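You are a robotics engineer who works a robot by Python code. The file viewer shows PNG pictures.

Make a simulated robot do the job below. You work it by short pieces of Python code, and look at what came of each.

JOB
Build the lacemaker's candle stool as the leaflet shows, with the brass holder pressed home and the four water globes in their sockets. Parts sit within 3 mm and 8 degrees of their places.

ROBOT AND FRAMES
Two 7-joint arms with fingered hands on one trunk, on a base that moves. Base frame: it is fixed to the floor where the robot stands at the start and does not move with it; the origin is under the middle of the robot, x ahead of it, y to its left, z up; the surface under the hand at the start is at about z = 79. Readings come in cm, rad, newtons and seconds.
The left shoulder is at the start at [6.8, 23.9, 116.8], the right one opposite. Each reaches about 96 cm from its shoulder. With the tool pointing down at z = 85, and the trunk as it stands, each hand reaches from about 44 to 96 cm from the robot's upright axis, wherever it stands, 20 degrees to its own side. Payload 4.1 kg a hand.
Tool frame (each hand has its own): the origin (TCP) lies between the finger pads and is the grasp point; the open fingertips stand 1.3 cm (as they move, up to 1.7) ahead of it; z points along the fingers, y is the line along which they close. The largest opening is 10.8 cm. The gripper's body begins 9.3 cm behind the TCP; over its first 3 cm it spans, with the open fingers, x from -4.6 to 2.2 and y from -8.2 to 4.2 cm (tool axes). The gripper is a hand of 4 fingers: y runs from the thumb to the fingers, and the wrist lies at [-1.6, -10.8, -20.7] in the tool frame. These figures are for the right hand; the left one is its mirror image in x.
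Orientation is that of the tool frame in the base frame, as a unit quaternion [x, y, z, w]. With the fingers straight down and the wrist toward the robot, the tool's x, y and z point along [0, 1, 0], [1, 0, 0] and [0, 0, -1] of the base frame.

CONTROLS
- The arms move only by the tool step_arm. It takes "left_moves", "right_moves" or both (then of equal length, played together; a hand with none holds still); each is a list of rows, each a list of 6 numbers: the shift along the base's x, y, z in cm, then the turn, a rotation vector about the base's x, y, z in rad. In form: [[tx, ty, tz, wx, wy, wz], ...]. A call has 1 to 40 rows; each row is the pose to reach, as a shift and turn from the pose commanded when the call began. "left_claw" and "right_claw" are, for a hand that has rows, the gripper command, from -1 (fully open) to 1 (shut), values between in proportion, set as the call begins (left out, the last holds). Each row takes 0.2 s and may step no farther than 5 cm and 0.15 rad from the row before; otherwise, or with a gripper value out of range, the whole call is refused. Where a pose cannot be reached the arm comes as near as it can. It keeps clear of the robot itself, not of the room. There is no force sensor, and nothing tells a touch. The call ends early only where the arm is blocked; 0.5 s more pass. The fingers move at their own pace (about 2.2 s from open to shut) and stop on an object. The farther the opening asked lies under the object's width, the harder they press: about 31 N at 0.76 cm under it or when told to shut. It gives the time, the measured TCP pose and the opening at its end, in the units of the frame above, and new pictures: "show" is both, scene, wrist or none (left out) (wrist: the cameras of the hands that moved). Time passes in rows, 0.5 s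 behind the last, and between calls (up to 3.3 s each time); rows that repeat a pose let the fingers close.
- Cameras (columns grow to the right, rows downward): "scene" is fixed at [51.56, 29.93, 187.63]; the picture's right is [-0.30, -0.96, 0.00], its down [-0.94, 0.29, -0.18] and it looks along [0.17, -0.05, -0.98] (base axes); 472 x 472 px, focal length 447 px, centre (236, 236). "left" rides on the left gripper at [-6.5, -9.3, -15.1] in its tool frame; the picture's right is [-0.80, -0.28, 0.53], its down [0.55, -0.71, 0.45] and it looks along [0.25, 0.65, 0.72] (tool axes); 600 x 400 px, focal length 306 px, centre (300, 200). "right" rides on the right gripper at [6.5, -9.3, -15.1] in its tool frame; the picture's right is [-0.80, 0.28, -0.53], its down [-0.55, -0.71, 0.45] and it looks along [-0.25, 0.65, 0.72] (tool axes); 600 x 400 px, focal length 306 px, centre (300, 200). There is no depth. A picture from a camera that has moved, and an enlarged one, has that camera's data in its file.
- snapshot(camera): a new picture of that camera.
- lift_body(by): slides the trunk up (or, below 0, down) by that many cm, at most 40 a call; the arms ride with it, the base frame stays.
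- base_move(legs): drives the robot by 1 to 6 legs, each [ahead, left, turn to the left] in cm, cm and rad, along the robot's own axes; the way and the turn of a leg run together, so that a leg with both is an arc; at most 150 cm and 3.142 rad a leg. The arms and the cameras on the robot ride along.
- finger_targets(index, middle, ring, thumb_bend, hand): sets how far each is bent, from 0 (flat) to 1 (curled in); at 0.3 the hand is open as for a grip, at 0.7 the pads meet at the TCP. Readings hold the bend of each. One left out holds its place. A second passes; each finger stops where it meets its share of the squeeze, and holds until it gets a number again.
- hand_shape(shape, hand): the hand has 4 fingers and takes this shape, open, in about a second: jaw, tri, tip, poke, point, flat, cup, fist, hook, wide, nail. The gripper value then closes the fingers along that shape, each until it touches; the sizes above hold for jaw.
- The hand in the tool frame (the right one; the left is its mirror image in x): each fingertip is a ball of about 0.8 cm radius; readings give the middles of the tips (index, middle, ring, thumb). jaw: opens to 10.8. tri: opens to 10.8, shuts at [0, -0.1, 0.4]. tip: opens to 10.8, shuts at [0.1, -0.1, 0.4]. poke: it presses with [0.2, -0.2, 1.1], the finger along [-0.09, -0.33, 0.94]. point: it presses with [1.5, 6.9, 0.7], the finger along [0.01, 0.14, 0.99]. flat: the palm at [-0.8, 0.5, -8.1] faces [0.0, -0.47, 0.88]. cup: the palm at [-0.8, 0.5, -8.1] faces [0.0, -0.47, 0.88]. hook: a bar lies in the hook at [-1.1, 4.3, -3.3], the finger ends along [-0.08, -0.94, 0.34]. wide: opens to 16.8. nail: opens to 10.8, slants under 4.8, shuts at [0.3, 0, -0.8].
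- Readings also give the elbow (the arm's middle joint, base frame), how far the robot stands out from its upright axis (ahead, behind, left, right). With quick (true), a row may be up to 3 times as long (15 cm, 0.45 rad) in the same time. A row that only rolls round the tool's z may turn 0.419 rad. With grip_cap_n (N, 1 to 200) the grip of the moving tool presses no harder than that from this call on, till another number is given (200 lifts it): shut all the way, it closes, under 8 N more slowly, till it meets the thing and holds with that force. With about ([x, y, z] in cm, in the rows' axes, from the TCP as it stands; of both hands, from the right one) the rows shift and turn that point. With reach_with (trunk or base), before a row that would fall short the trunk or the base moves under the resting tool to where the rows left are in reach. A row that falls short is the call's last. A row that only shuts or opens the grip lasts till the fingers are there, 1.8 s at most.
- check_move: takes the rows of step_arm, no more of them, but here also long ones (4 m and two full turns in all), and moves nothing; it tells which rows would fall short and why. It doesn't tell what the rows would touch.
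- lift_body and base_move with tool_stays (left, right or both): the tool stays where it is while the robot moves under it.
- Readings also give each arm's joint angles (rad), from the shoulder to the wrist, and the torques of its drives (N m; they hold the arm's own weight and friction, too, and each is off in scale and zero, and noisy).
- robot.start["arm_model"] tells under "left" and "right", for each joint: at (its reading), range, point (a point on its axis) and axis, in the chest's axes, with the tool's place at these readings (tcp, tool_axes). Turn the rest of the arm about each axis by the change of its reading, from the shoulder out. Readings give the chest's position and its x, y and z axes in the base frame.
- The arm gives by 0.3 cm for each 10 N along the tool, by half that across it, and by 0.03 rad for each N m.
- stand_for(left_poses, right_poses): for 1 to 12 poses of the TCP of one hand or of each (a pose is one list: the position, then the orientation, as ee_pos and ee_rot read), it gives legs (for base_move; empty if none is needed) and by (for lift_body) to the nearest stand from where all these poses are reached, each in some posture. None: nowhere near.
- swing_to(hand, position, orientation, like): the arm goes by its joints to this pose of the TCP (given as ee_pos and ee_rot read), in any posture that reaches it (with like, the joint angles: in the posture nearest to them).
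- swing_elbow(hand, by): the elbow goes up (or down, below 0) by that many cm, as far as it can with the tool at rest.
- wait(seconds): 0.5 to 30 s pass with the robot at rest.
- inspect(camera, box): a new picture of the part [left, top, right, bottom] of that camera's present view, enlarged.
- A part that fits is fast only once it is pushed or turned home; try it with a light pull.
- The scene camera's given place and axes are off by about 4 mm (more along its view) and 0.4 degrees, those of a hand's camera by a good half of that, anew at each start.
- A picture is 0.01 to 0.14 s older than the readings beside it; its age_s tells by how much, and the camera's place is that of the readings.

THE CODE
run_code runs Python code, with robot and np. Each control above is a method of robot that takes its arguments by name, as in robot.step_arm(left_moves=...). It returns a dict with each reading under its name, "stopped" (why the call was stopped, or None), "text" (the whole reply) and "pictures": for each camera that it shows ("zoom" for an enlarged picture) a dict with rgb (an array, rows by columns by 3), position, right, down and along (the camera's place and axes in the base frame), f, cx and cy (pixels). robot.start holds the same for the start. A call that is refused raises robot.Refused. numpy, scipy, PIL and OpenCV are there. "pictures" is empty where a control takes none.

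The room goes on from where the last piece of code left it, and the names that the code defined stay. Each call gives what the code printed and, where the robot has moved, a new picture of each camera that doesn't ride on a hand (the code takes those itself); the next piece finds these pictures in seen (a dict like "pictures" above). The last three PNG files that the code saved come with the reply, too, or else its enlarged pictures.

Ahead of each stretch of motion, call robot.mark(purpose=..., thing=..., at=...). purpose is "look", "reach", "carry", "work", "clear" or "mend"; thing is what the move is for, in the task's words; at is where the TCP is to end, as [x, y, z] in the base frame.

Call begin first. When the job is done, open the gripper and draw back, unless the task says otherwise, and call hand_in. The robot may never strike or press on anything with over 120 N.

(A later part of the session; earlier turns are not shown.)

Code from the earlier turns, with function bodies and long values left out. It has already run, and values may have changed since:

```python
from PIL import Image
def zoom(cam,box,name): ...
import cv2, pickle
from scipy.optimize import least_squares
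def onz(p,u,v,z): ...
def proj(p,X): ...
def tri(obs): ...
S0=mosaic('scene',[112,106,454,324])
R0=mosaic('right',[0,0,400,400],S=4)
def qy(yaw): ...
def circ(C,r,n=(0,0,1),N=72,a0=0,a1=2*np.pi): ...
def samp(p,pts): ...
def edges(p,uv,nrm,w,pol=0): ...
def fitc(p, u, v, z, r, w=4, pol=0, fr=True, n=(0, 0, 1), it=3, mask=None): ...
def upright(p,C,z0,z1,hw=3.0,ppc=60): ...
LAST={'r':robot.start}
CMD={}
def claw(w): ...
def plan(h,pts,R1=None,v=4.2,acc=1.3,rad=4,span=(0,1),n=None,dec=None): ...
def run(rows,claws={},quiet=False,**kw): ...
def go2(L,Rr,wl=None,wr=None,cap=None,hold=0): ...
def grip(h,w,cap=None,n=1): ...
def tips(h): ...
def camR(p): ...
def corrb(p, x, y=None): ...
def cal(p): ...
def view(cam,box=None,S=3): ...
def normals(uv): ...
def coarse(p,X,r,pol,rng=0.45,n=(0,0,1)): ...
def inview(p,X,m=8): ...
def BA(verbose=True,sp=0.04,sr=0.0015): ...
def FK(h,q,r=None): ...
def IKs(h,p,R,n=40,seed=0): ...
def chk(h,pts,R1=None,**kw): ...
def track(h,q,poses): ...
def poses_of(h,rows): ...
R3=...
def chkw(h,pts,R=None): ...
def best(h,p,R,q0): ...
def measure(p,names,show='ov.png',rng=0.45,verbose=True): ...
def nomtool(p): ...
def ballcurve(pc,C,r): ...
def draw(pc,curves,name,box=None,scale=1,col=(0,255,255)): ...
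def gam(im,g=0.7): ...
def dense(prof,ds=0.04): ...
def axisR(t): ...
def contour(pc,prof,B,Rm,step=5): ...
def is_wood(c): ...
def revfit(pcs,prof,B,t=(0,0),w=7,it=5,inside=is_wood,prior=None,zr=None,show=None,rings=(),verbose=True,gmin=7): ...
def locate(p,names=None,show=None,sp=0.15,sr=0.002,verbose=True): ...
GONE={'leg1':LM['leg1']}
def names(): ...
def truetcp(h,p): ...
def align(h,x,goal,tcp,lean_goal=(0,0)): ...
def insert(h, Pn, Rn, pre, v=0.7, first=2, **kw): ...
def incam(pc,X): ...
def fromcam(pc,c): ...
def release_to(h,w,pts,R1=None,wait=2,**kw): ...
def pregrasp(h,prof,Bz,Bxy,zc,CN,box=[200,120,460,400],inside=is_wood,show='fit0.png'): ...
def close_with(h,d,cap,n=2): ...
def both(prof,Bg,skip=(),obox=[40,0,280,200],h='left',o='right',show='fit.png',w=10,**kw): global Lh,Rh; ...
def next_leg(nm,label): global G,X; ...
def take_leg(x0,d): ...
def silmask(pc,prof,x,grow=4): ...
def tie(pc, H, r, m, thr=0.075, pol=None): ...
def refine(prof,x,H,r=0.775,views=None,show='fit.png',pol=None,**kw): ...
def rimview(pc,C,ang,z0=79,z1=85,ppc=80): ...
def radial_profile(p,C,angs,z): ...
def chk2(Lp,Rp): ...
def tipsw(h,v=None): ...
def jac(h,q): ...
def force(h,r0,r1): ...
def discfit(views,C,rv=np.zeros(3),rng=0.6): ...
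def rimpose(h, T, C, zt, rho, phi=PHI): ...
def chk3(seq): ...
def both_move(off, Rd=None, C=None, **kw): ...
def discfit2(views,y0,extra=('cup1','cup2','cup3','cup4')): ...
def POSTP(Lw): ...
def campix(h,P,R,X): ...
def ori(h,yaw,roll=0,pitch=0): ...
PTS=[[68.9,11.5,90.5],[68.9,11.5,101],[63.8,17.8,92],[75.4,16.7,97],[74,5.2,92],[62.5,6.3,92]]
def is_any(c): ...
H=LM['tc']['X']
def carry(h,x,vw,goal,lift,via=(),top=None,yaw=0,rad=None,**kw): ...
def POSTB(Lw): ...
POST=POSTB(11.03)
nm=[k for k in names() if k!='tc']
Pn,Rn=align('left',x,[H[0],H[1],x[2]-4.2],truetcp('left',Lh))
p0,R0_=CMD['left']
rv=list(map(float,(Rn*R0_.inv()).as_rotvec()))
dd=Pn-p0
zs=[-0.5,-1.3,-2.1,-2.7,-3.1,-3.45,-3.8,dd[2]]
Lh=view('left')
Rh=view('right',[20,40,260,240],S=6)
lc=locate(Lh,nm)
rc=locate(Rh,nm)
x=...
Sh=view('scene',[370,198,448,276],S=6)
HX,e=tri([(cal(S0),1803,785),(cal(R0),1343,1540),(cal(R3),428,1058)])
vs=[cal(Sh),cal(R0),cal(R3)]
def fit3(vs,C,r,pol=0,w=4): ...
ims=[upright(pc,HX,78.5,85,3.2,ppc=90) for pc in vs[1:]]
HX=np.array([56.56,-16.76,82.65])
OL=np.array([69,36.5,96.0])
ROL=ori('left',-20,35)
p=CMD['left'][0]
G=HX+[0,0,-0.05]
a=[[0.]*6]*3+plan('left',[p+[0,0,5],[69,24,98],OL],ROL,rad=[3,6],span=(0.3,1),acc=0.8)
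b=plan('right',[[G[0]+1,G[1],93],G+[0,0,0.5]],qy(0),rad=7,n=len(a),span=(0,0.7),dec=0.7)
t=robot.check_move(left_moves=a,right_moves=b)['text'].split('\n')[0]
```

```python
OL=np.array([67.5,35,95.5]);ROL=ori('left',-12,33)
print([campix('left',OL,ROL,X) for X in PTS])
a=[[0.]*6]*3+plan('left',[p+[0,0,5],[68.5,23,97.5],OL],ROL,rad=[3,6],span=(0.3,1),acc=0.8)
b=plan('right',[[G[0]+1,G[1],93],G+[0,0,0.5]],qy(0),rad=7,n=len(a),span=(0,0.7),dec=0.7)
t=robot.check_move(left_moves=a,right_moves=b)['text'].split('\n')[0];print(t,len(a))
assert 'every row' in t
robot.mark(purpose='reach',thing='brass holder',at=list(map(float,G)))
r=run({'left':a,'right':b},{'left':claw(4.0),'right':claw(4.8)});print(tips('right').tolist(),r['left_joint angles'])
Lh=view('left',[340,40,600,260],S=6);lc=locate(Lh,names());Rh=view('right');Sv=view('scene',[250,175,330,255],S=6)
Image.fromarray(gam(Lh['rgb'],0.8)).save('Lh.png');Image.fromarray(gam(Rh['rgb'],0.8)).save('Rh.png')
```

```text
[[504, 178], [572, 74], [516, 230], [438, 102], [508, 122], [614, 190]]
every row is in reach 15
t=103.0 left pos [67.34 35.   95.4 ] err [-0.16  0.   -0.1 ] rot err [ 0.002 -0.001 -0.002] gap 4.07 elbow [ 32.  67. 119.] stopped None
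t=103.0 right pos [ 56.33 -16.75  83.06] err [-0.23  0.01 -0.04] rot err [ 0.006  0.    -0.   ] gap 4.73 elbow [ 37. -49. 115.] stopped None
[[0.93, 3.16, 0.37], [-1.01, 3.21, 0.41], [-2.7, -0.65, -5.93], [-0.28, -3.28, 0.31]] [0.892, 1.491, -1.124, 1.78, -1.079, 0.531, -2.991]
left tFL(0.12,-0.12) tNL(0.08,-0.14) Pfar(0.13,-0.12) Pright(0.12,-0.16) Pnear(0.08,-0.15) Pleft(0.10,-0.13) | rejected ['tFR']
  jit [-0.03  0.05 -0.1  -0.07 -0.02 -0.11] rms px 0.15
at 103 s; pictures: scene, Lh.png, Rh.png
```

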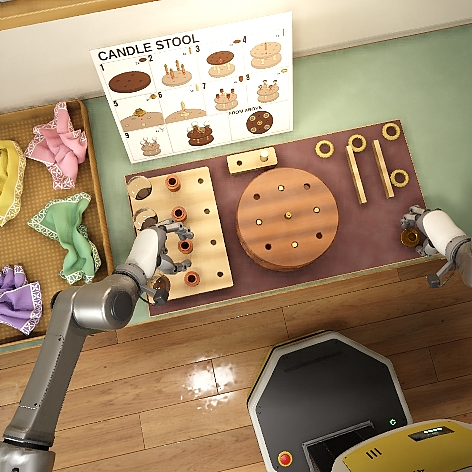

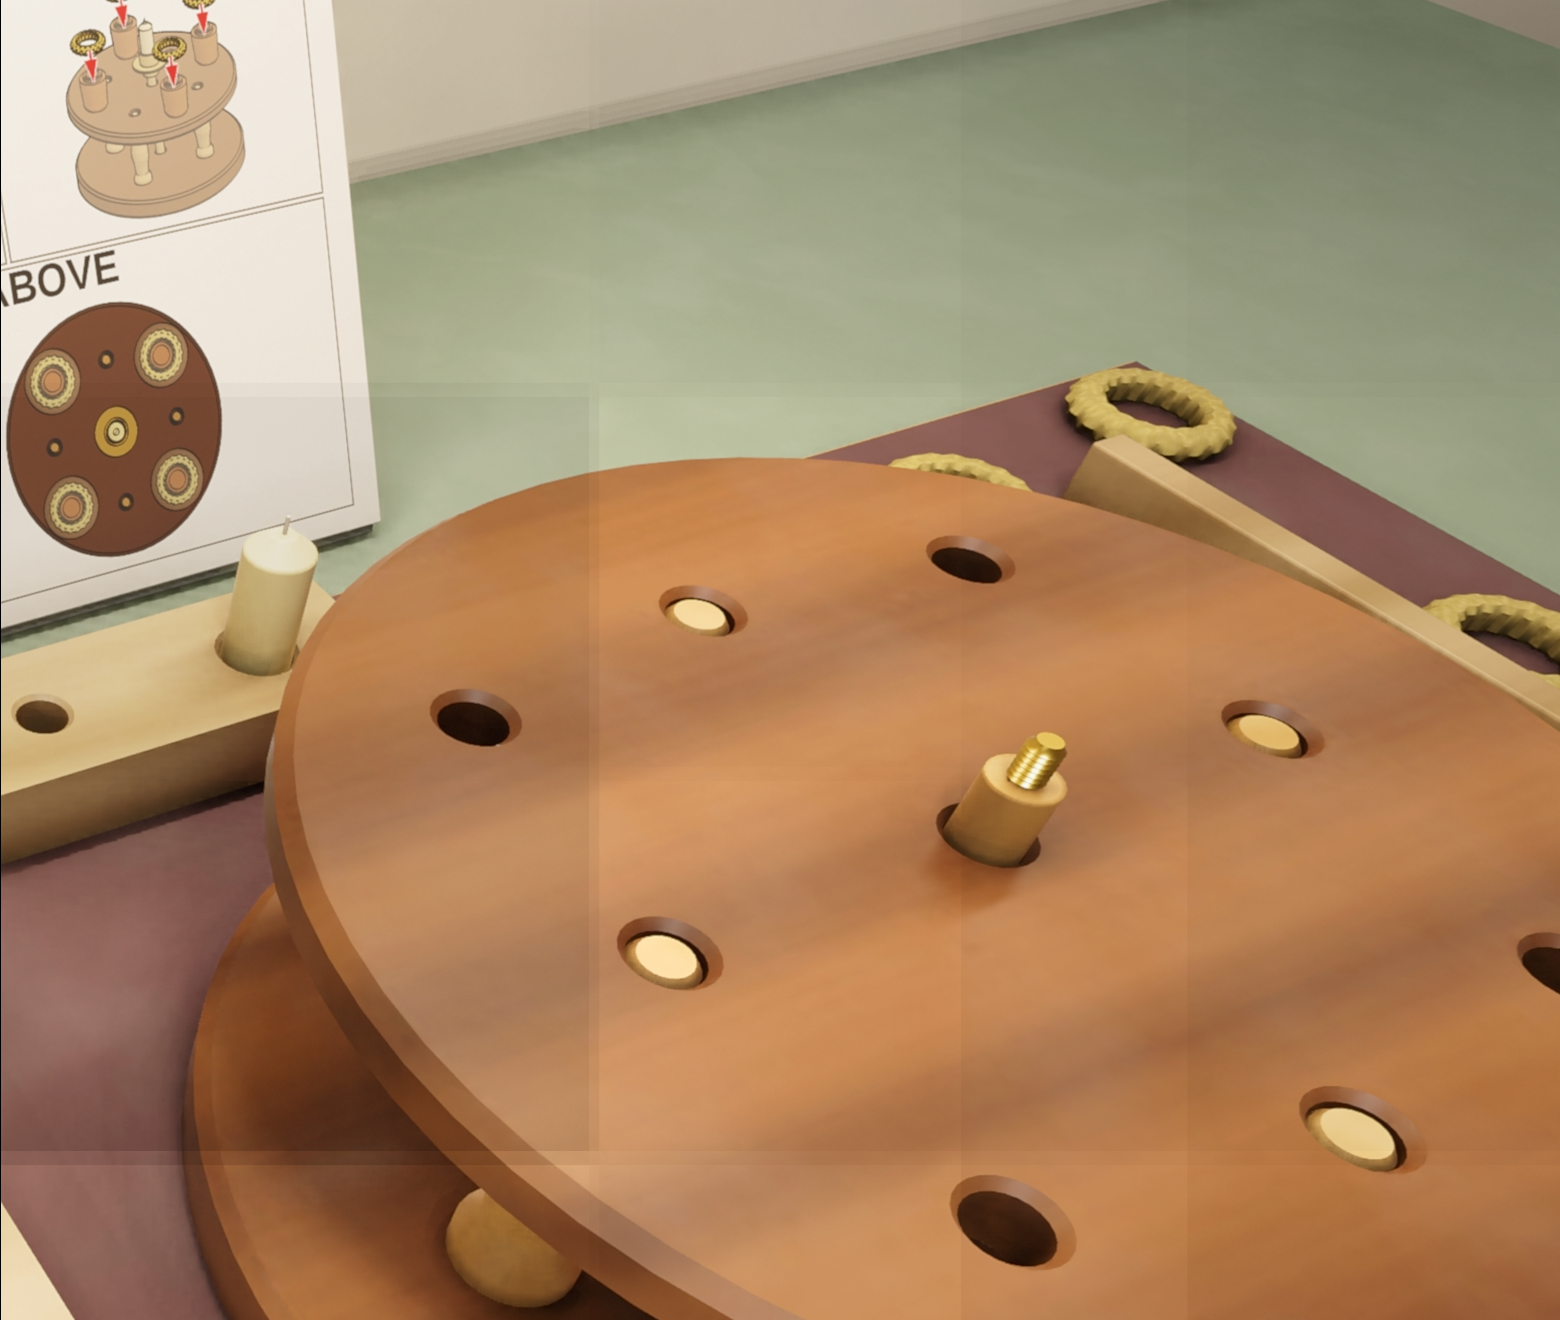

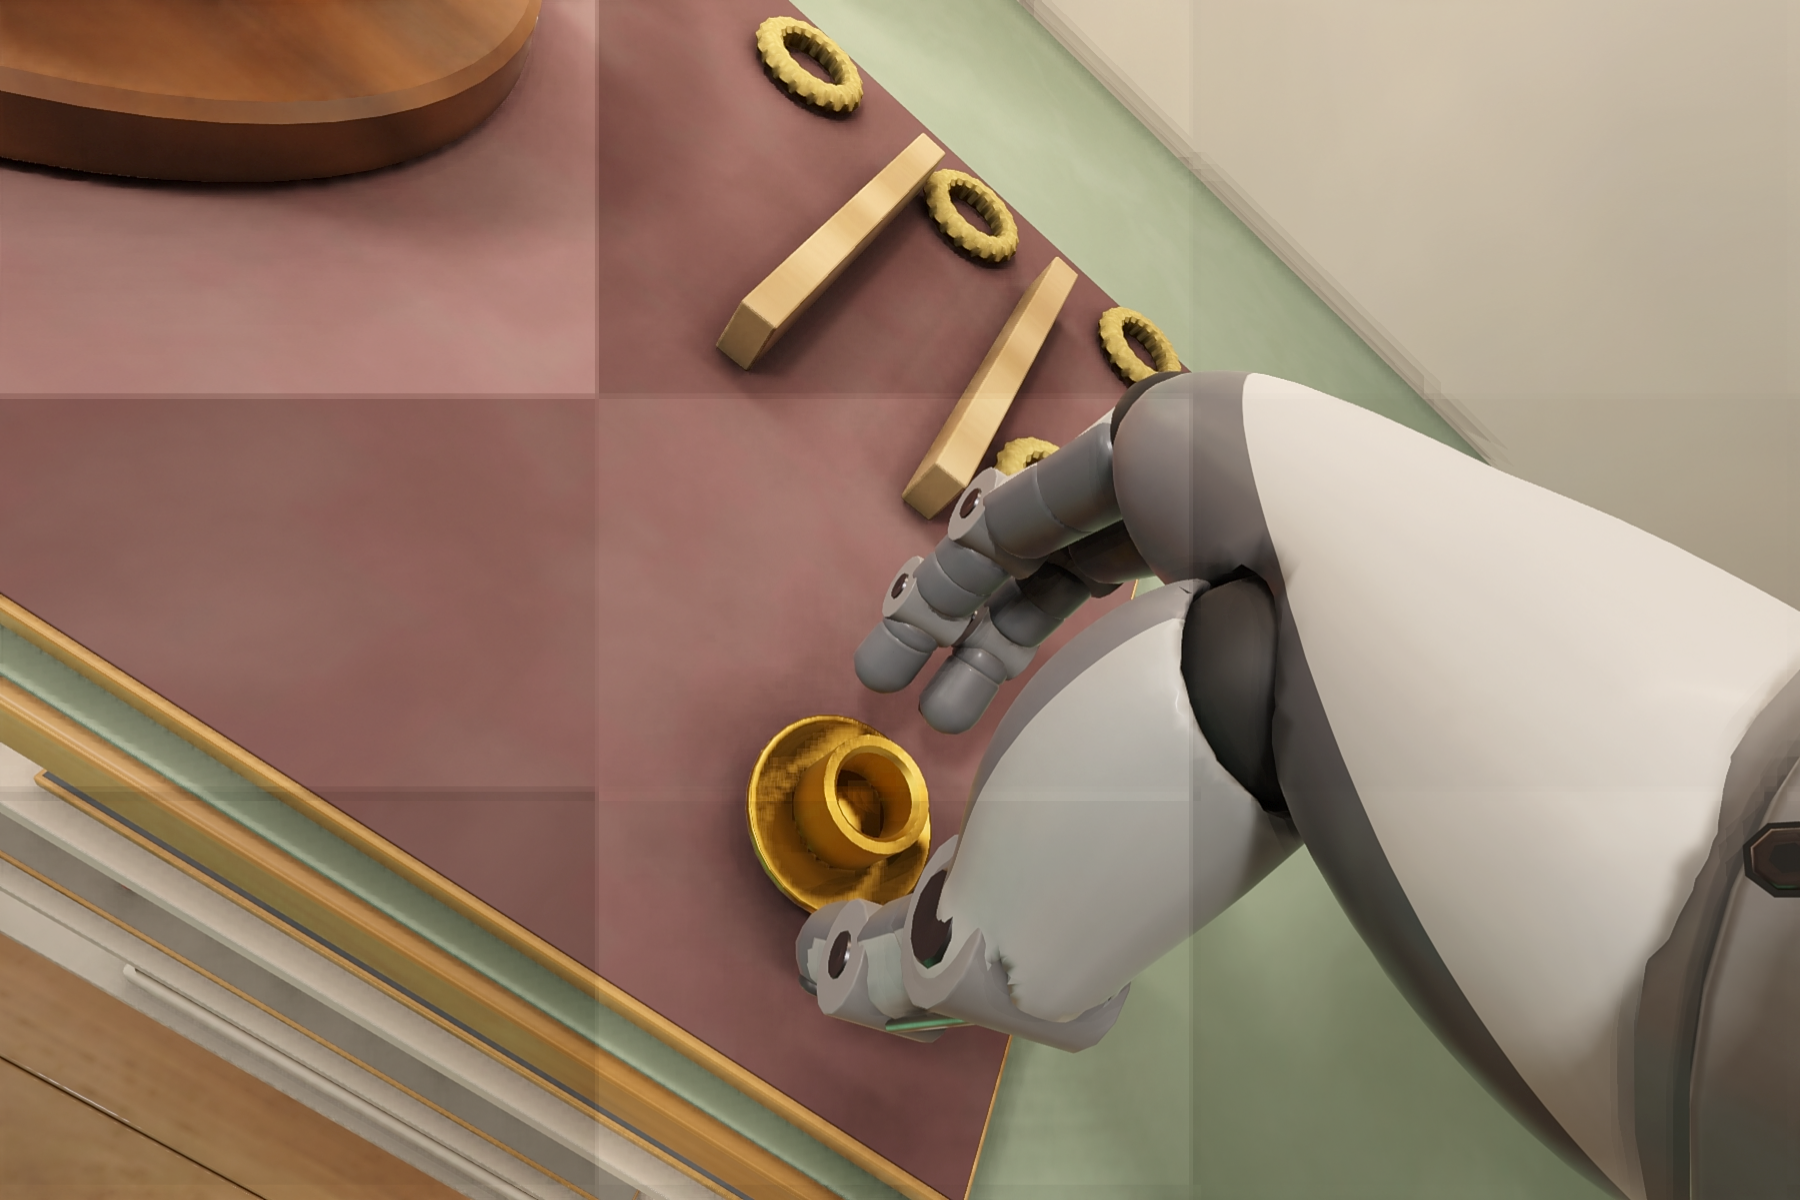

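```python
sc=cal(Sv)
Xw=onz(sc,*proj(sc,H+[0,0,1.35]),91.8)
xq,_=revfit([lc,sc],POST,H+[0,0,1.35-11.03],w=8,rings=[(0.58,11.03),(0.17,11.87)],zr=(9.8,13),prior=[1,1,1,0.002,0.002],show='fit.png',inside=None)
print('wood top',xq[:3]+[0,0,11.03])
rc=cal(Rh);uu,vv=proj(rc,HX);a=fitc(rc,uu,vv,HX[2],1.28,w=8);print(a,onz(rc,a[0],a[1],HX[2])-HX)
a2=fitc(rc,*proj(rc,HX-[0,0,1.43]),81.22,2.29,w=8);print(a2,onz(rc,a2[0],a2[1],81.22)-HX)
Sh=view('scene',[385,195,463,273],S=6);sh=cal(Sh)
T=tipsw('right');print(np.round(T,2))
cv=lambda pc:[ballcurve(pc,t,0.72) for t in T[[0,1,3]]]
im=draw(rc,cv(rc),None,box=[700,600,1100,1050],scale=2);im2=draw(sh,cv(sh)+[circ(HX,1.28)],None,box=[30,30,380,380],scale=900/350)
Image.fromarray(gam(np.hstack([im,im2[:900]]))).save('tips.png')
```

```text
B [68.9  11.48 80.64] lean deg [-0.   0.1] n 252 med res 0.48 sd [0.02 0.02 0.01 0.1  0.11]
wood top [68.905 11.48  91.674]
(np.float64(878.0132655125315), np.float64(792.7351655726751), np.float64(1.2793348699439728), 0.1275800030228939) [-0.034  0.119  0.   ]
(np.float64(844.670364241881), np.float64(812.5421150497633), np.float64(2.2749792474086687), 0.28941391809879324) [-0.046  0.117 -1.43 ]
[[ 59.49 -15.82  82.7 ]
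 [ 59.54 -17.76  82.64]
 [ 55.68 -19.48  88.97]
 [ 53.05 -17.03  82.75]]
at 103 s; pictures: fit.png, tips.png
```

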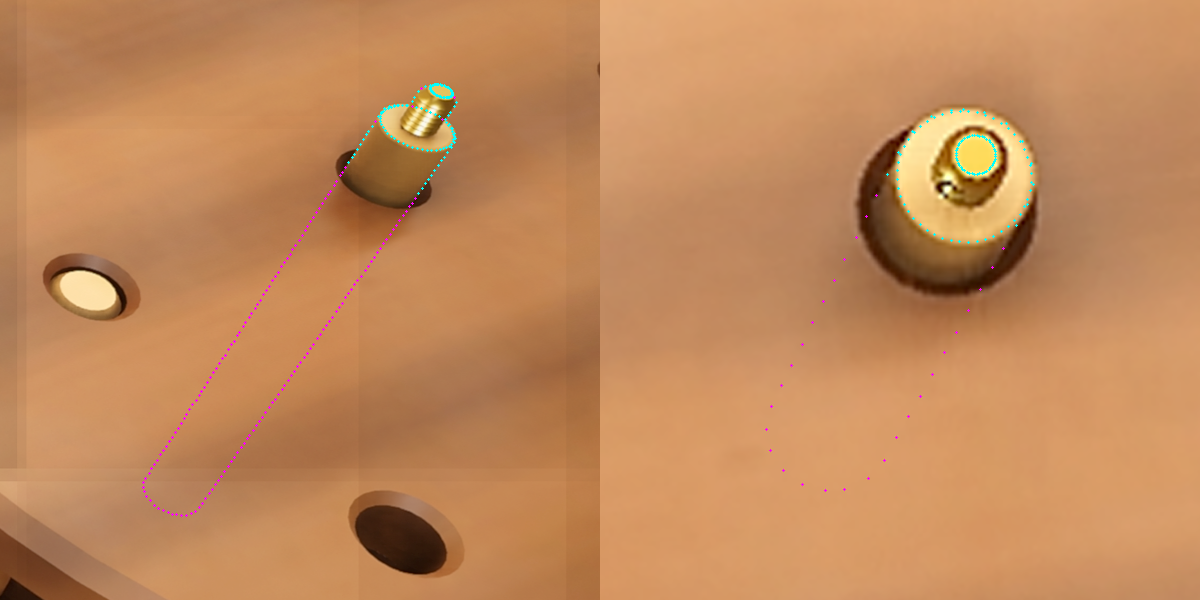

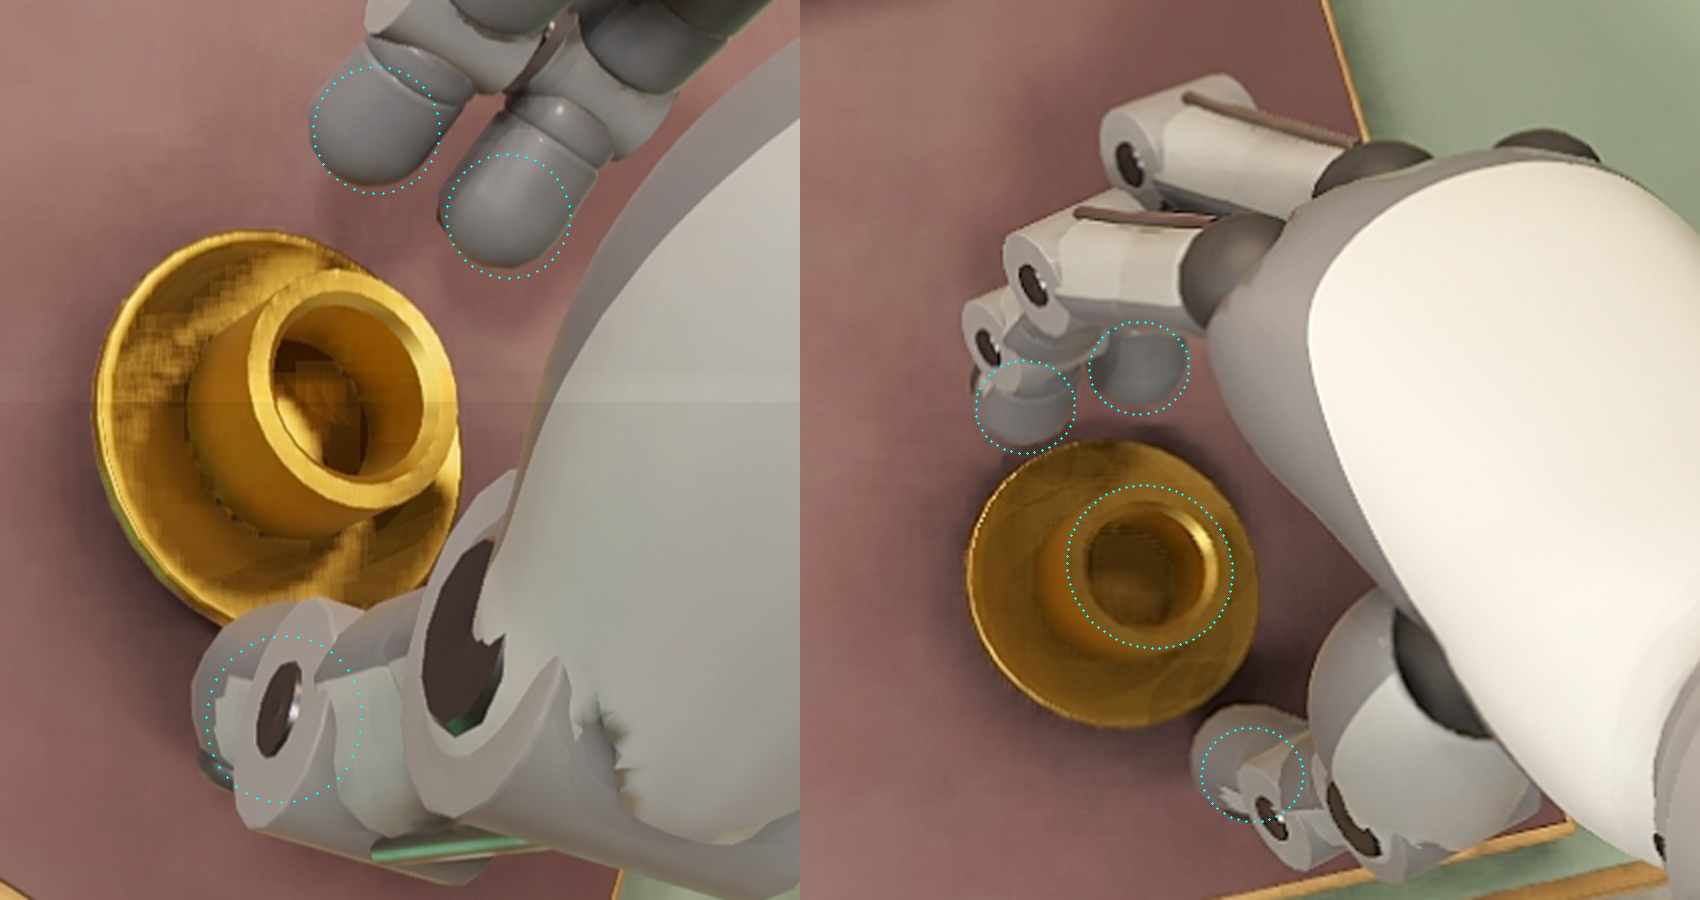

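```python
PIN=xq[:3]+[0,0,11.03]
rows=[[0.0,0.03,-0.3,0,0,0],[0.0,0.05,-0.55,0,0,0]]+[[0.0,0.05,-0.55,0,0,0]]*6
r=run({'right':rows},{'right':1.0},grip_cap_n=20);print(tips('right').tolist())
Rh=view('right',[200,150,400,380],S=5);rc=cal(Rh);Sh=view('scene',[385,195,463,273],S=6);sh=cal(Sh)
HOLD=[(0.9,0),(0.97,0.07),(0.97,1.1),(2.29,1.15),(2.29,1.29),(1.28,1.29),(1.28,2.72),(1.04,2.72)]
def is_brass(c): return (c[...,0]>c[...,2]*2.2)&(c[...,0]>40)
HB=HX-[0,0,2.72];Rh['jit']=np.r_[0.035,-0.11,0,0,0,0];rc=cal(Rh)
x1,_=revfit([rc,sh],HOLD,HB,w=8,rings=[(1.28,2.72)],inside=is_brass,show='fit1.png')
```

```text
t=105.1 right pos [ 56.46 -16.76  82.66] err [-0.1  -0.05  0.11] rot err [ 0.006  0.    -0.   ] gap 1.57 elbow [ 37. -49. 115.] stopped None
[[1.01, 1.44, 0.35], [-0.95, 1.48, 0.43], [-2.69, -0.74, -6.71], [-0.01, -1.84, 0.36]]
B [ 56.49 -16.77  80.03] lean deg [1.1 0.8] n 177 med res 0.68 sd [0.01 0.01 0.02 0.25 0.24]
at 105 s; pictures: scene, fit1.png
```

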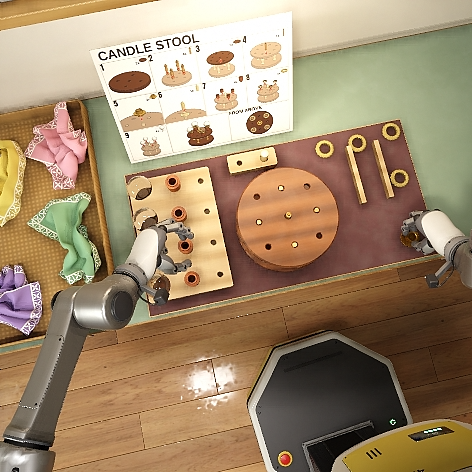

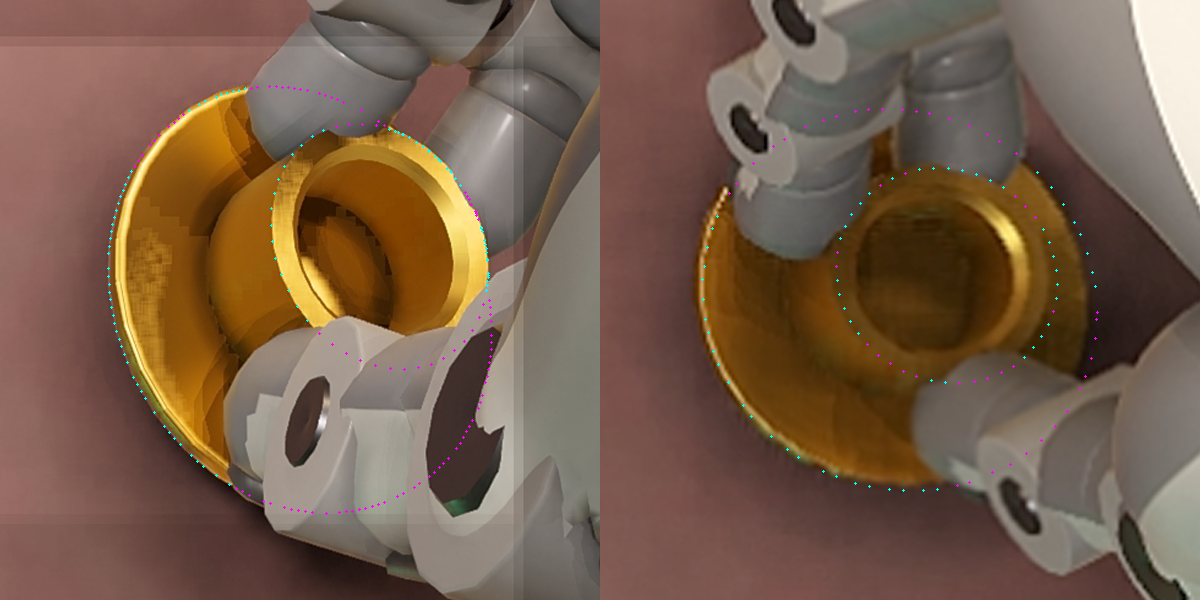

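```python
robot.mark(purpose='carry',thing='brass holder onto the post',at=[float(PIN[0]),float(PIN[1]),94.3])
x1[3:]=np.radians([0.5,0.3])
carry('right',x1,Rh,PIN+[0,0,1.5],7.0,via=[[59.5,-8,97.0]],top=97.3,rad=[5,6,1.4],span=(0.3,0.9),acc=0.8,v=3.8)
Lh=view('left',[400,60,600,240],S=6);Rh=view('right',[0,100,420,400],S=4);lc=locate(Lh,names());rc=locate(Rh,names())
Image.fromarray(gam(Lh['rgb'],0.8)).save('Lh.png');Image.fromarray(gam(Rh['rgb'],0.8)).save('Rh.png')
```

```text
t=108.8 right pos [68.79 11.62 95.57] err [-0.17  0.1  -0.12] rot err [ 0.     0.    -0.003] gap 1.51 elbow [ 56. -23. 118.] stopped None
[[0.83, 1.39, 0.38], [-0.95, 1.48, 0.43], [-2.75, -0.39, -7.11], [-0.01, -1.84, 0.36]]
left tFL(-0.04,-0.04) Pfar(-0.02,-0.04) Pright(-0.03,-0.07) Pnear(-0.04,-0.06) Pleft(-0.04,-0.05) | rejected ['tFR']
  jit [ 0.07  0.03 -0.02  0.    0.01 -0.07] rms px 0.16
right tFL(0.01,-0.00) tNL(0.00,-0.02) Pright(0.03,-0.03) Pnear(0.00,-0.01) Pleft(0.01,-0.01) | rejected ['tFR', 'Pfar']
  jit [-0.    0.   -0.02  0.1   0.01 -0.05] rms px 0.29
at 109 s; pictures: scene, Lh.png, Rh.png
```

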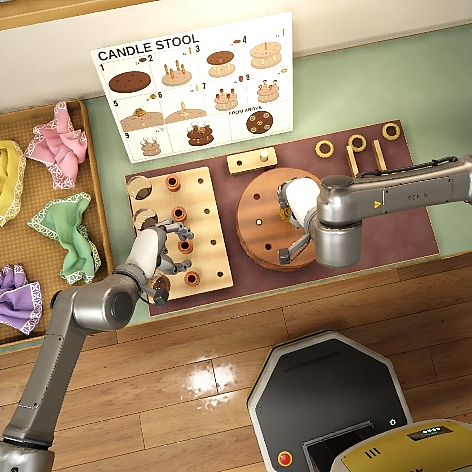

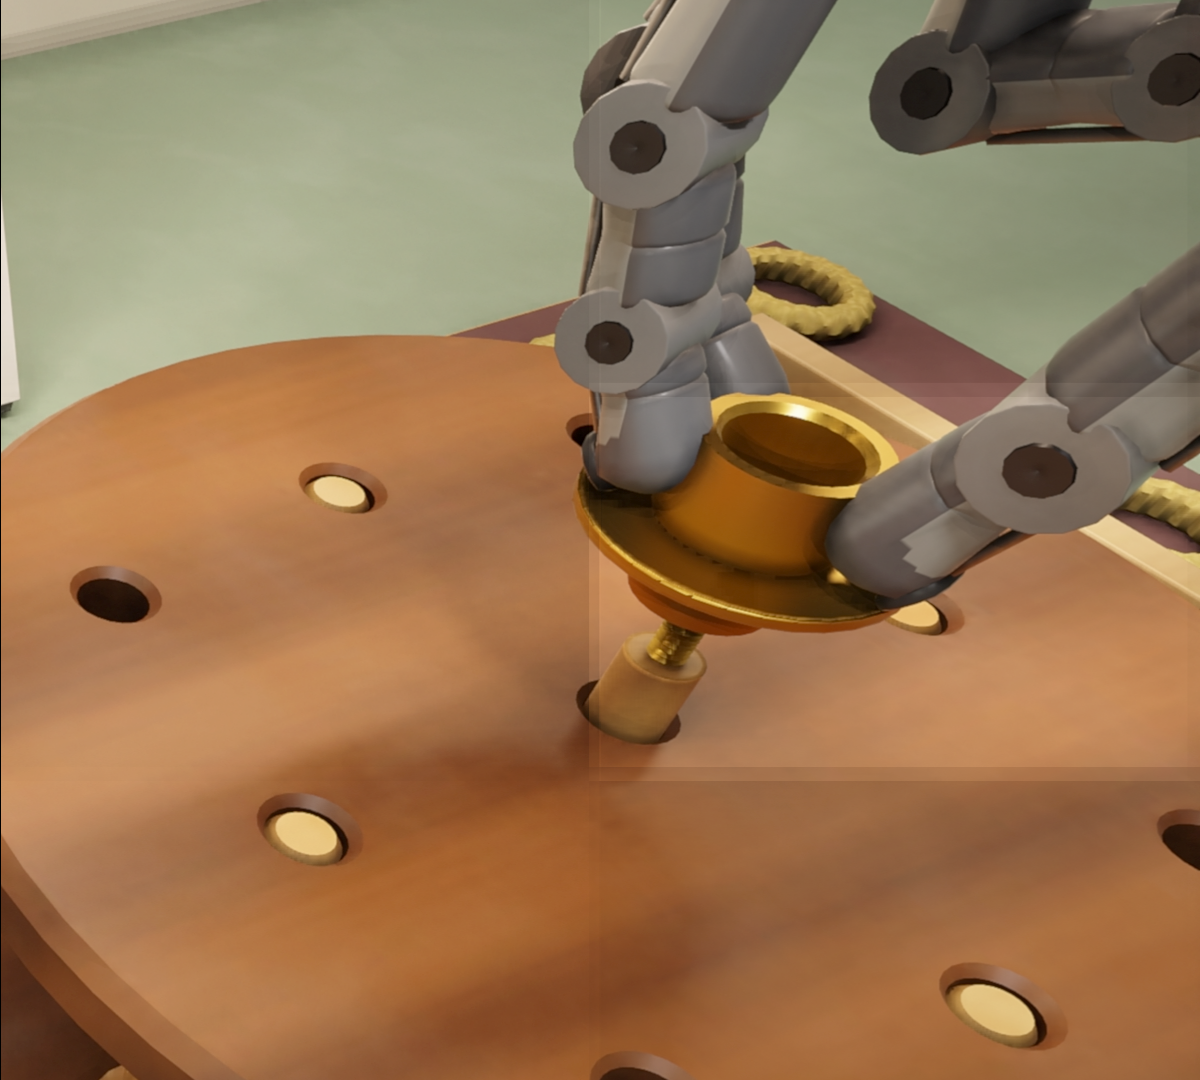

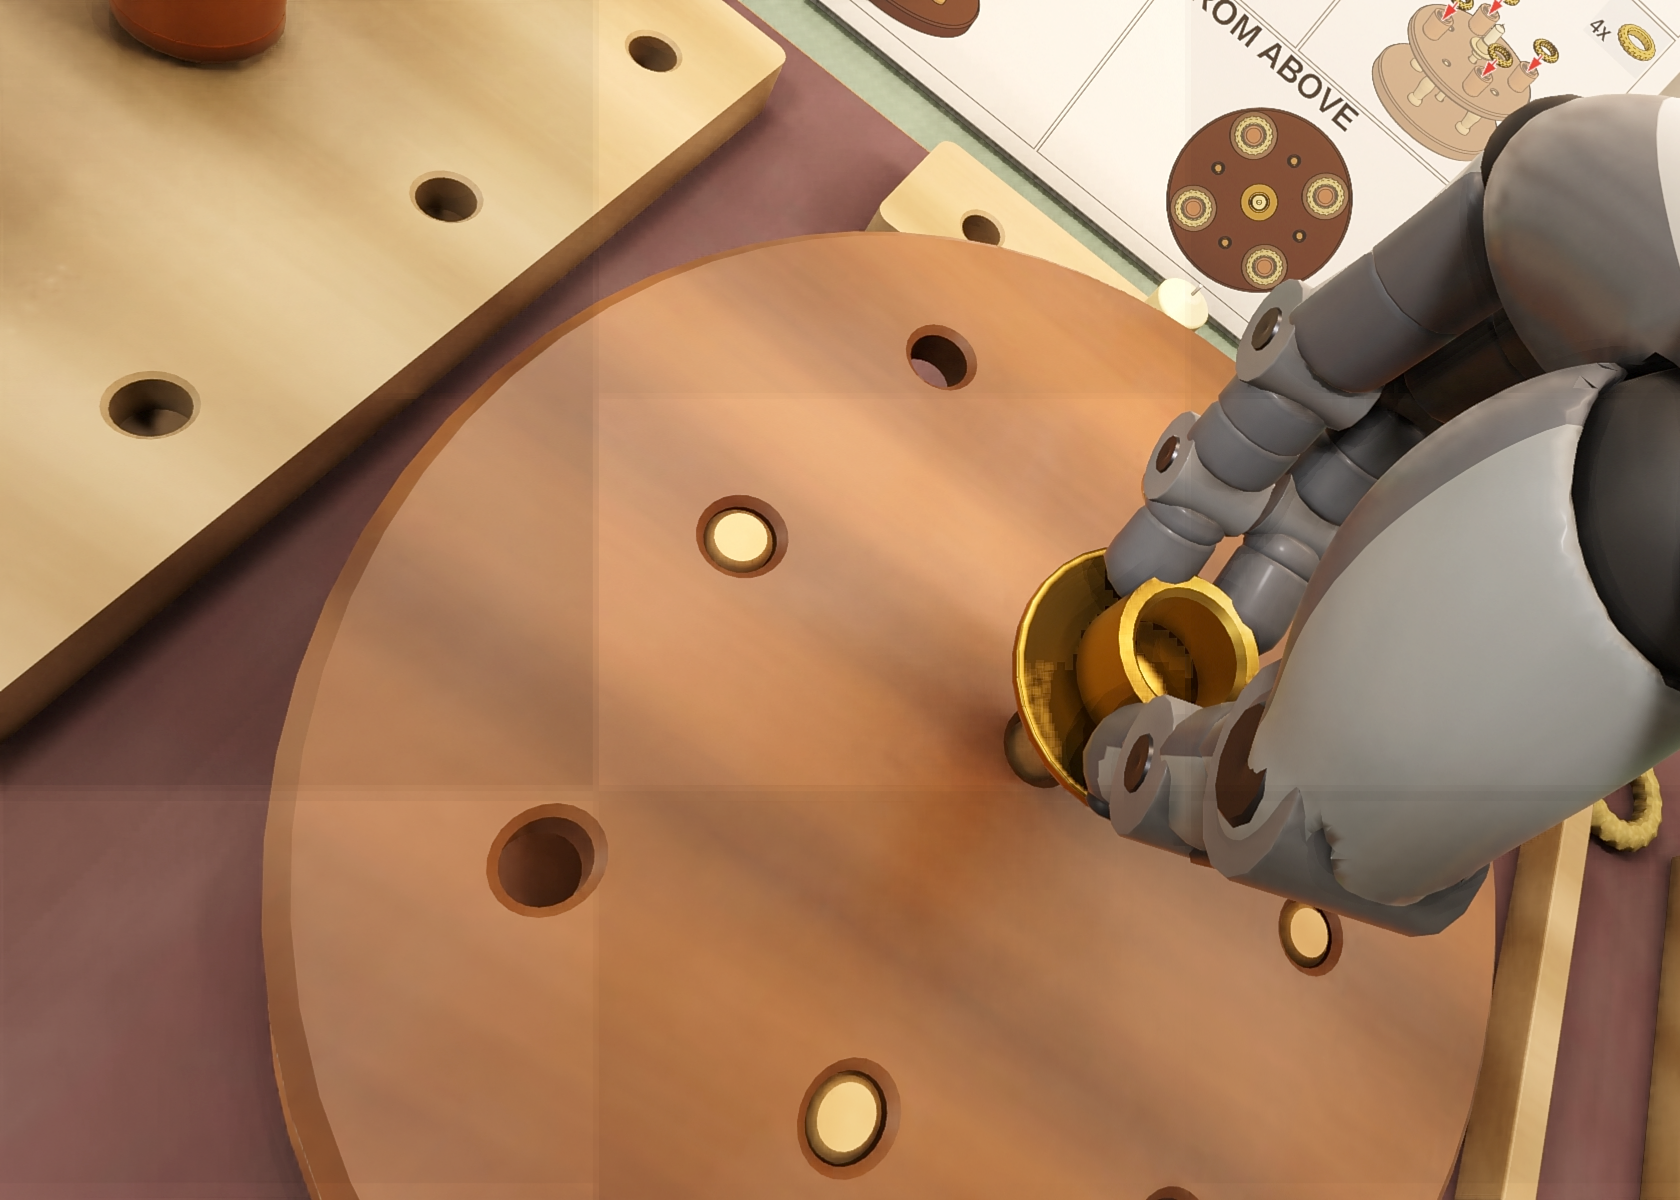

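```python
HOLD=[(0.9,0),(0.95,0.05),(0.95,0.45),(1.28,0.45),(1.28,1.13),(2.27,1.15),(2.29,1.29),(1.28,1.29),(1.28,2.72),(1.04,2.72)]
Sv=view('scene',[250,175,330,255],S=6);sc=cal(Sv)
x,dat=revfit([lc,rc],HOLD,PIN+[0,0,1.4],w=9,it=6,rings=[(1.28,2.72)],zr=(1.0,3),inside=is_brass,show='fit.png')
xq,_=revfit([lc],POST,PIN-[0,0,11.03],w=5,rings=[(0.58,11.03)],zr=(9.8,11.2),prior=[1,1,0.01,0.002,0.002],inside=None)
print(PIN,x[:3]-PIN)
```

```text
B [69.03 11.62 93.04] lean deg [-2.6 -3.3] n 204 med res 0.59 sd [0.01 0.01 0.   0.18 0.13]
B [68.88 11.56 80.64] lean deg [0. 0.] n 71 med res 0.26 sd [0.02 0.03 0.01 0.11 0.11]
[68.905 11.48  91.674] [0.127 0.144 1.365]
at 109 s; pictures: fit.png
```

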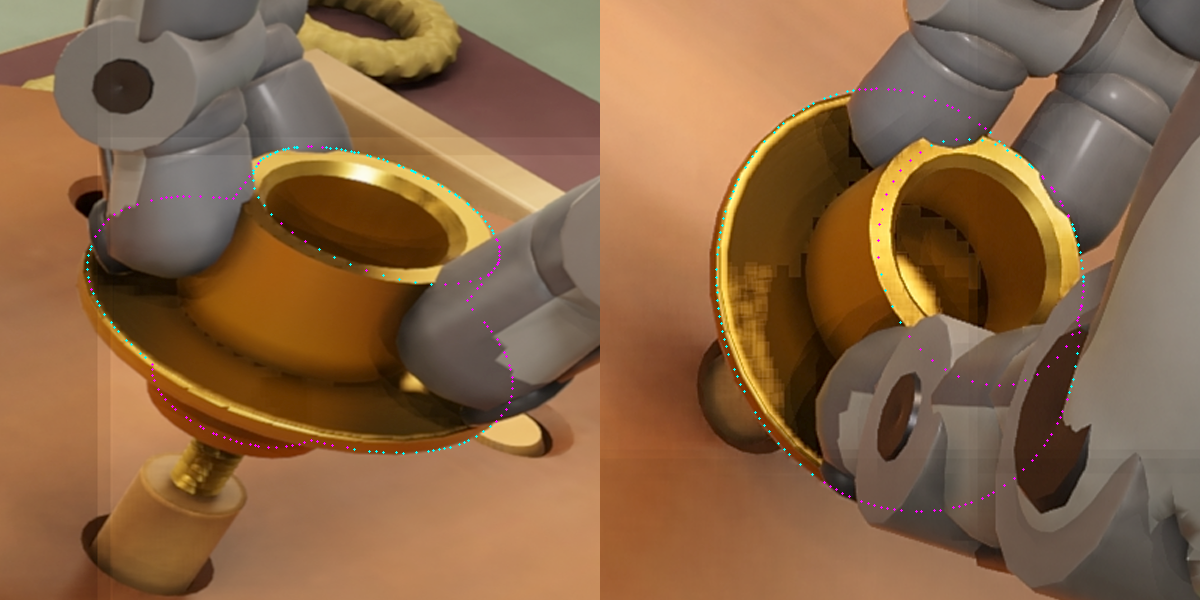

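```python
Ct,e=tri([(lc,800,444),(rc,1188,647)]);print(Ct,e)
def dots(pc,P3,c,hf,size=800,g=0.8):
    sc_=size/2/hf;im=gam(cv2.warpAffine(pc['rgb'],np.array([[sc_,0,size/2-c[0]*sc_+0.5*sc_-0.5],[0,sc_,size/2-c[1]*sc_+0.5*sc_-0.5]]),(size,size),flags=cv2.INTER_CUBIC),g)
    for i,P in enumerate(P3):
        for q in (proj(pc,P)-c)*sc_+size/2-0.5: cv2.circle(im,(int(round(q[0])),int(round(q[1]))),1,[(0,255,255),(255,0,255),(0,255,0),(255,255,255),(0,0,255)][i%5],-1)
    return im
def ringsW(x,rs): return [circ([0,0,z_],r_,N=60)@axisR(x[3:]).T+x[:3] for r_,z_ in rs]
RS=[(1.28,2.72),(1.04,2.72),(2.29,1.29),(2.29,1.1),(0.95,0),(1.28,0.45),(1.28,1.29)]
def ringfit(pcs,x,rs,w=5,inside=None,it=5,sig=(1,1,1,0.2,0.2)):
    x=np.array(x,float);x0=x.copy()
    for i in range(it):
        data=[]
        for pc,sel in pcs:
            for (r_,z_) in rs:
                M=circ([0,0,z_],r_,N=90);uv=proj(pc,M@axisR(x[3:]).T+x[:3]);nr=normals(uv);e,G=edges(pc,uv,nr,max(w*0.7**i,2))
                Wt=np.clip((G-4)/10,0,1)*sel(uv,r_,z_);data.append((pc,M,nr,e,Wt))
        def g(x):
            r=np.concatenate([Wt*((proj(pc,M@axisR(x[3:]).T+x[:3])-e)*nr).sum(1) for pc,M,nr,e,Wt in data]);s=max(1.5*0.7**i,0.6)
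            return np.r_[np.sign(r)*s*np.sqrt(np.log1p((r/s)**2)),(x-x0)/np.array(sig)]
        res=least_squares(g,x,x_scale=[1,1,1,.2,.2]);x=res.x
    print('B',np.round(x[:3],2),'lean',np.round(np.degrees(x[3:]),1),'cost',round(res.cost,1),'n',int(sum(d[4].sum() for d in data)));return x
def selb(pc): 
    def s(uv,r_,z_):
        nr=normals(uv);return is_brass(samp(pc,uv-2.5*nr))
    return s
x=ringfit([(lc,selb(lc)),(rc,selb(rc))],np.r_[Ct-[0,0,2.72],0,0],RS[:2],sig=(1,1,1,0.02,0.02))
Image.fromarray(np.hstack([dots(lc,ringsW(x,RS),np.array([750,520]),220),dots(rc,ringsW(x,RS),np.array([1140,680]),170)])).save('fit.png')
```

```text
[68.933 11.681 95.819] [0.024089732623624627, 0.02408973262366985]
B [68.98 11.56 93.02] lean [0.2 0.1] cost 10.1 n 250
at 109 s; pictures: fit.png
```

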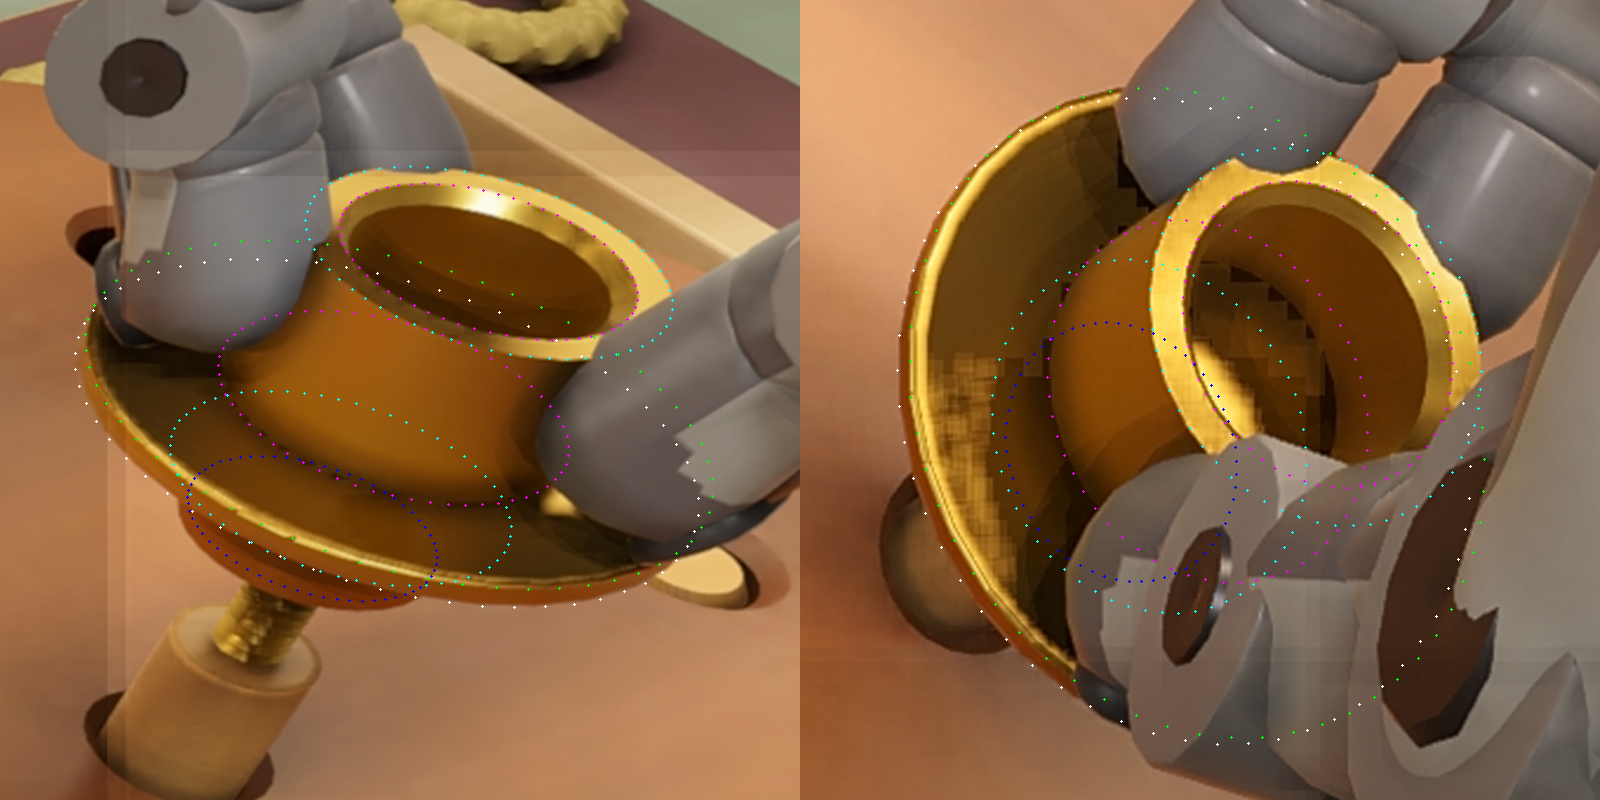

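```python
xh=x.copy();rpre=LAST['r']
rows=[[-0.08,-0.04,z_,0,0,0] for z_ in(-0.2,-0.45,-0.7,-0.95,-1.2,-1.33)]
r=run({'right':rows});print(tips('right').tolist(),'F',force('right',rpre,r))
def lookhold(z,name='fit.png'):
    global Lh,Rh,lc,rc
    Lh=view('left',[400,60,600,240],S=6);Rh=view('right',[0,100,420,400],S=4);lc=locate(Lh,names(),verbose=False);rc=locate(Rh,names(),verbose=False)
    x=ringfit([(lc,selb(lc)),(rc,selb(rc))],np.r_[PIN[0],PIN[1],z,0,0],RS[:2],w=9,it=7,sig=(1,1,1,0.02,0.02))
    Image.fromarray(np.hstack([dots(lc,ringsW(x,RS[:5])+[circ(PIN,0.6,N=40)],proj(lc,x[:3]+[0,0,1]),220),dots(rc,ringsW(x,RS[:3]),np.array([1140,680]),170)])).save(name)
    print('over the wood by %.2f'%(x[2]-PIN[2]));return x
x=lookhold(91.8)
```

```text
t=110.5 right pos [68.66 11.47 94.8 ] err [-0.22 -0.01  0.44] rot err [ 0.005 -0.001  0.003] gap 1.59 elbow [ 56. -24. 118.] stopped None
[[0.83, 1.39, 0.38], [-0.93, 1.51, 0.44], [-2.75, -0.39, -7.11], [-0.07, -1.86, 0.32]] F [-0.489 -0.554 -8.204]
B [68.71 11.63 91.9 ] lean [ 4.9 -3.3] cost 48.4 n 192
over the wood by 0.22
at 110 s; pictures: scene, fit.png
```

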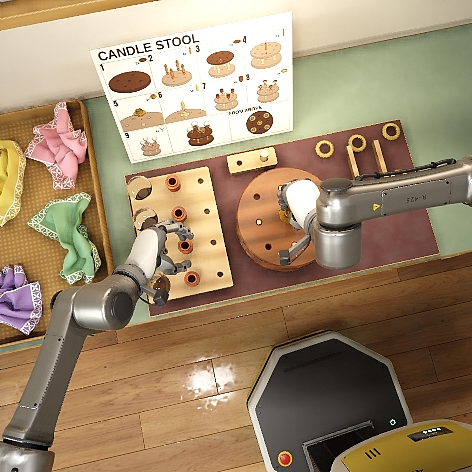

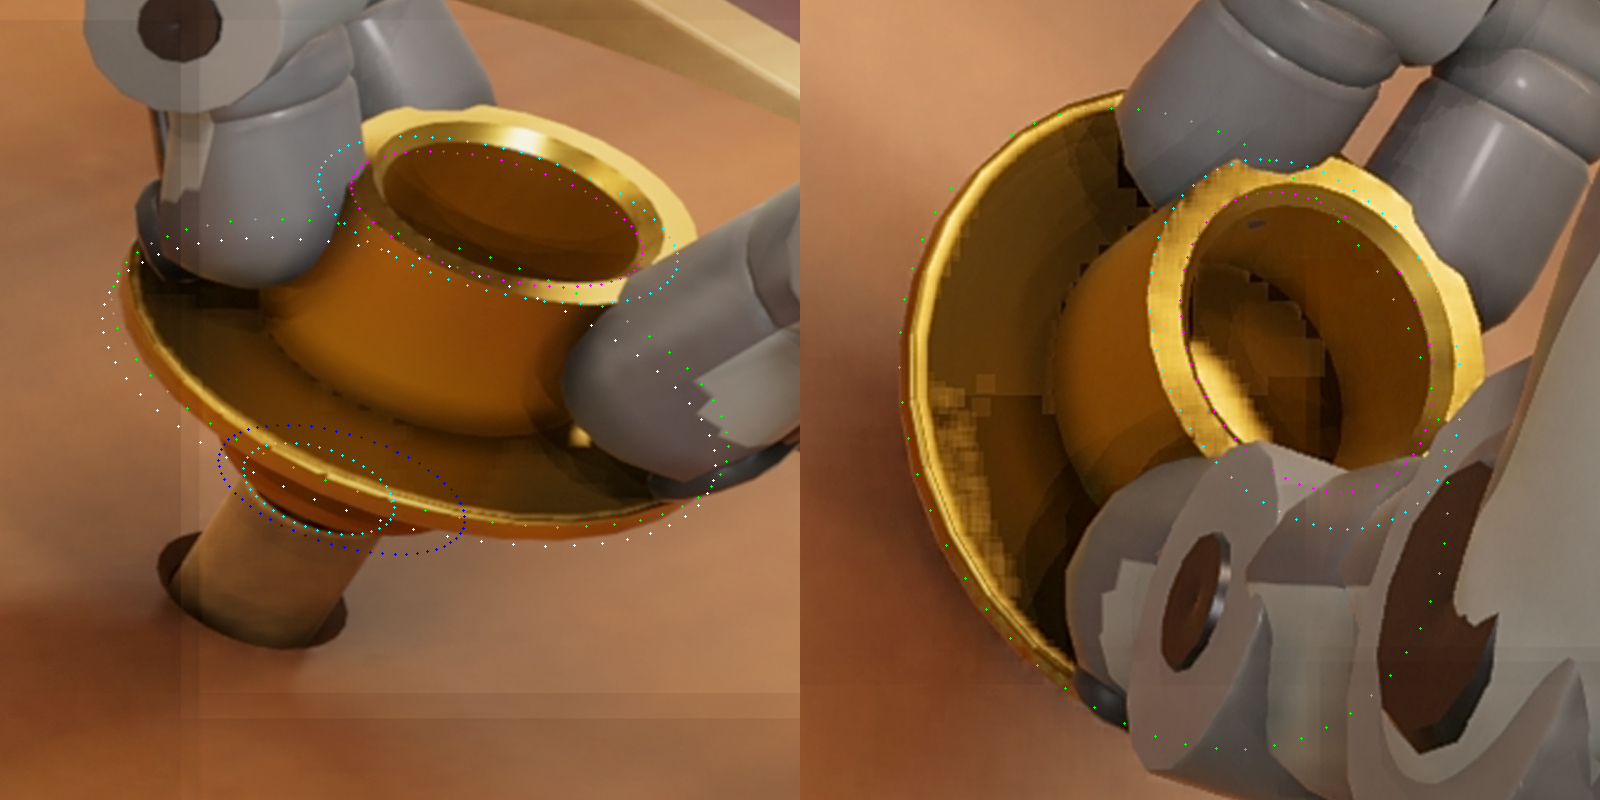

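```python
def holdfit(lc,rc,zs,name='fit.png'):
    best_=None
    for z in zs:
        pts=[]
        for pc in (lc,rc):
            X=np.array([PIN[0],PIN[1],z+2.72]);(uu,vv),s=coarse(pc,X,1.04,0,rng=0.5);pts.append((pc,uu,vv))
        Ct,e=tri(pts);x=ringfit([(lc,selb(lc)),(rc,selb(rc))],np.r_[Ct-[0,0,2.72],0,0],RS[:2],w=4,it=5,sig=(1,1,1,0.01,0.01));print(' e',np.round(e,2))
    Image.fromarray(np.hstack([dots(lc,ringsW(x,RS[:5])+[circ(PIN,0.6,N=40)],proj(lc,x[:3]+[0,0,1]),220),dots(rc,ringsW(x,RS[:3]),np.array([1140,680]),170)])).save(name)
    print('over the wood by',np.round(x[:3]-PIN,2));return x
# in-hand pose is nearly fixed: predict from the right camera's motion
x=holdfit(lc,rc,[92.25])
```

```text
B [68.88 11.46 92.12] lean [-0.5  1.1] cost 14.5 n 230
 e [0.09 0.09]
over the wood by [-0.02 -0.02  0.45]
at 110 s; pictures: fit.png
```

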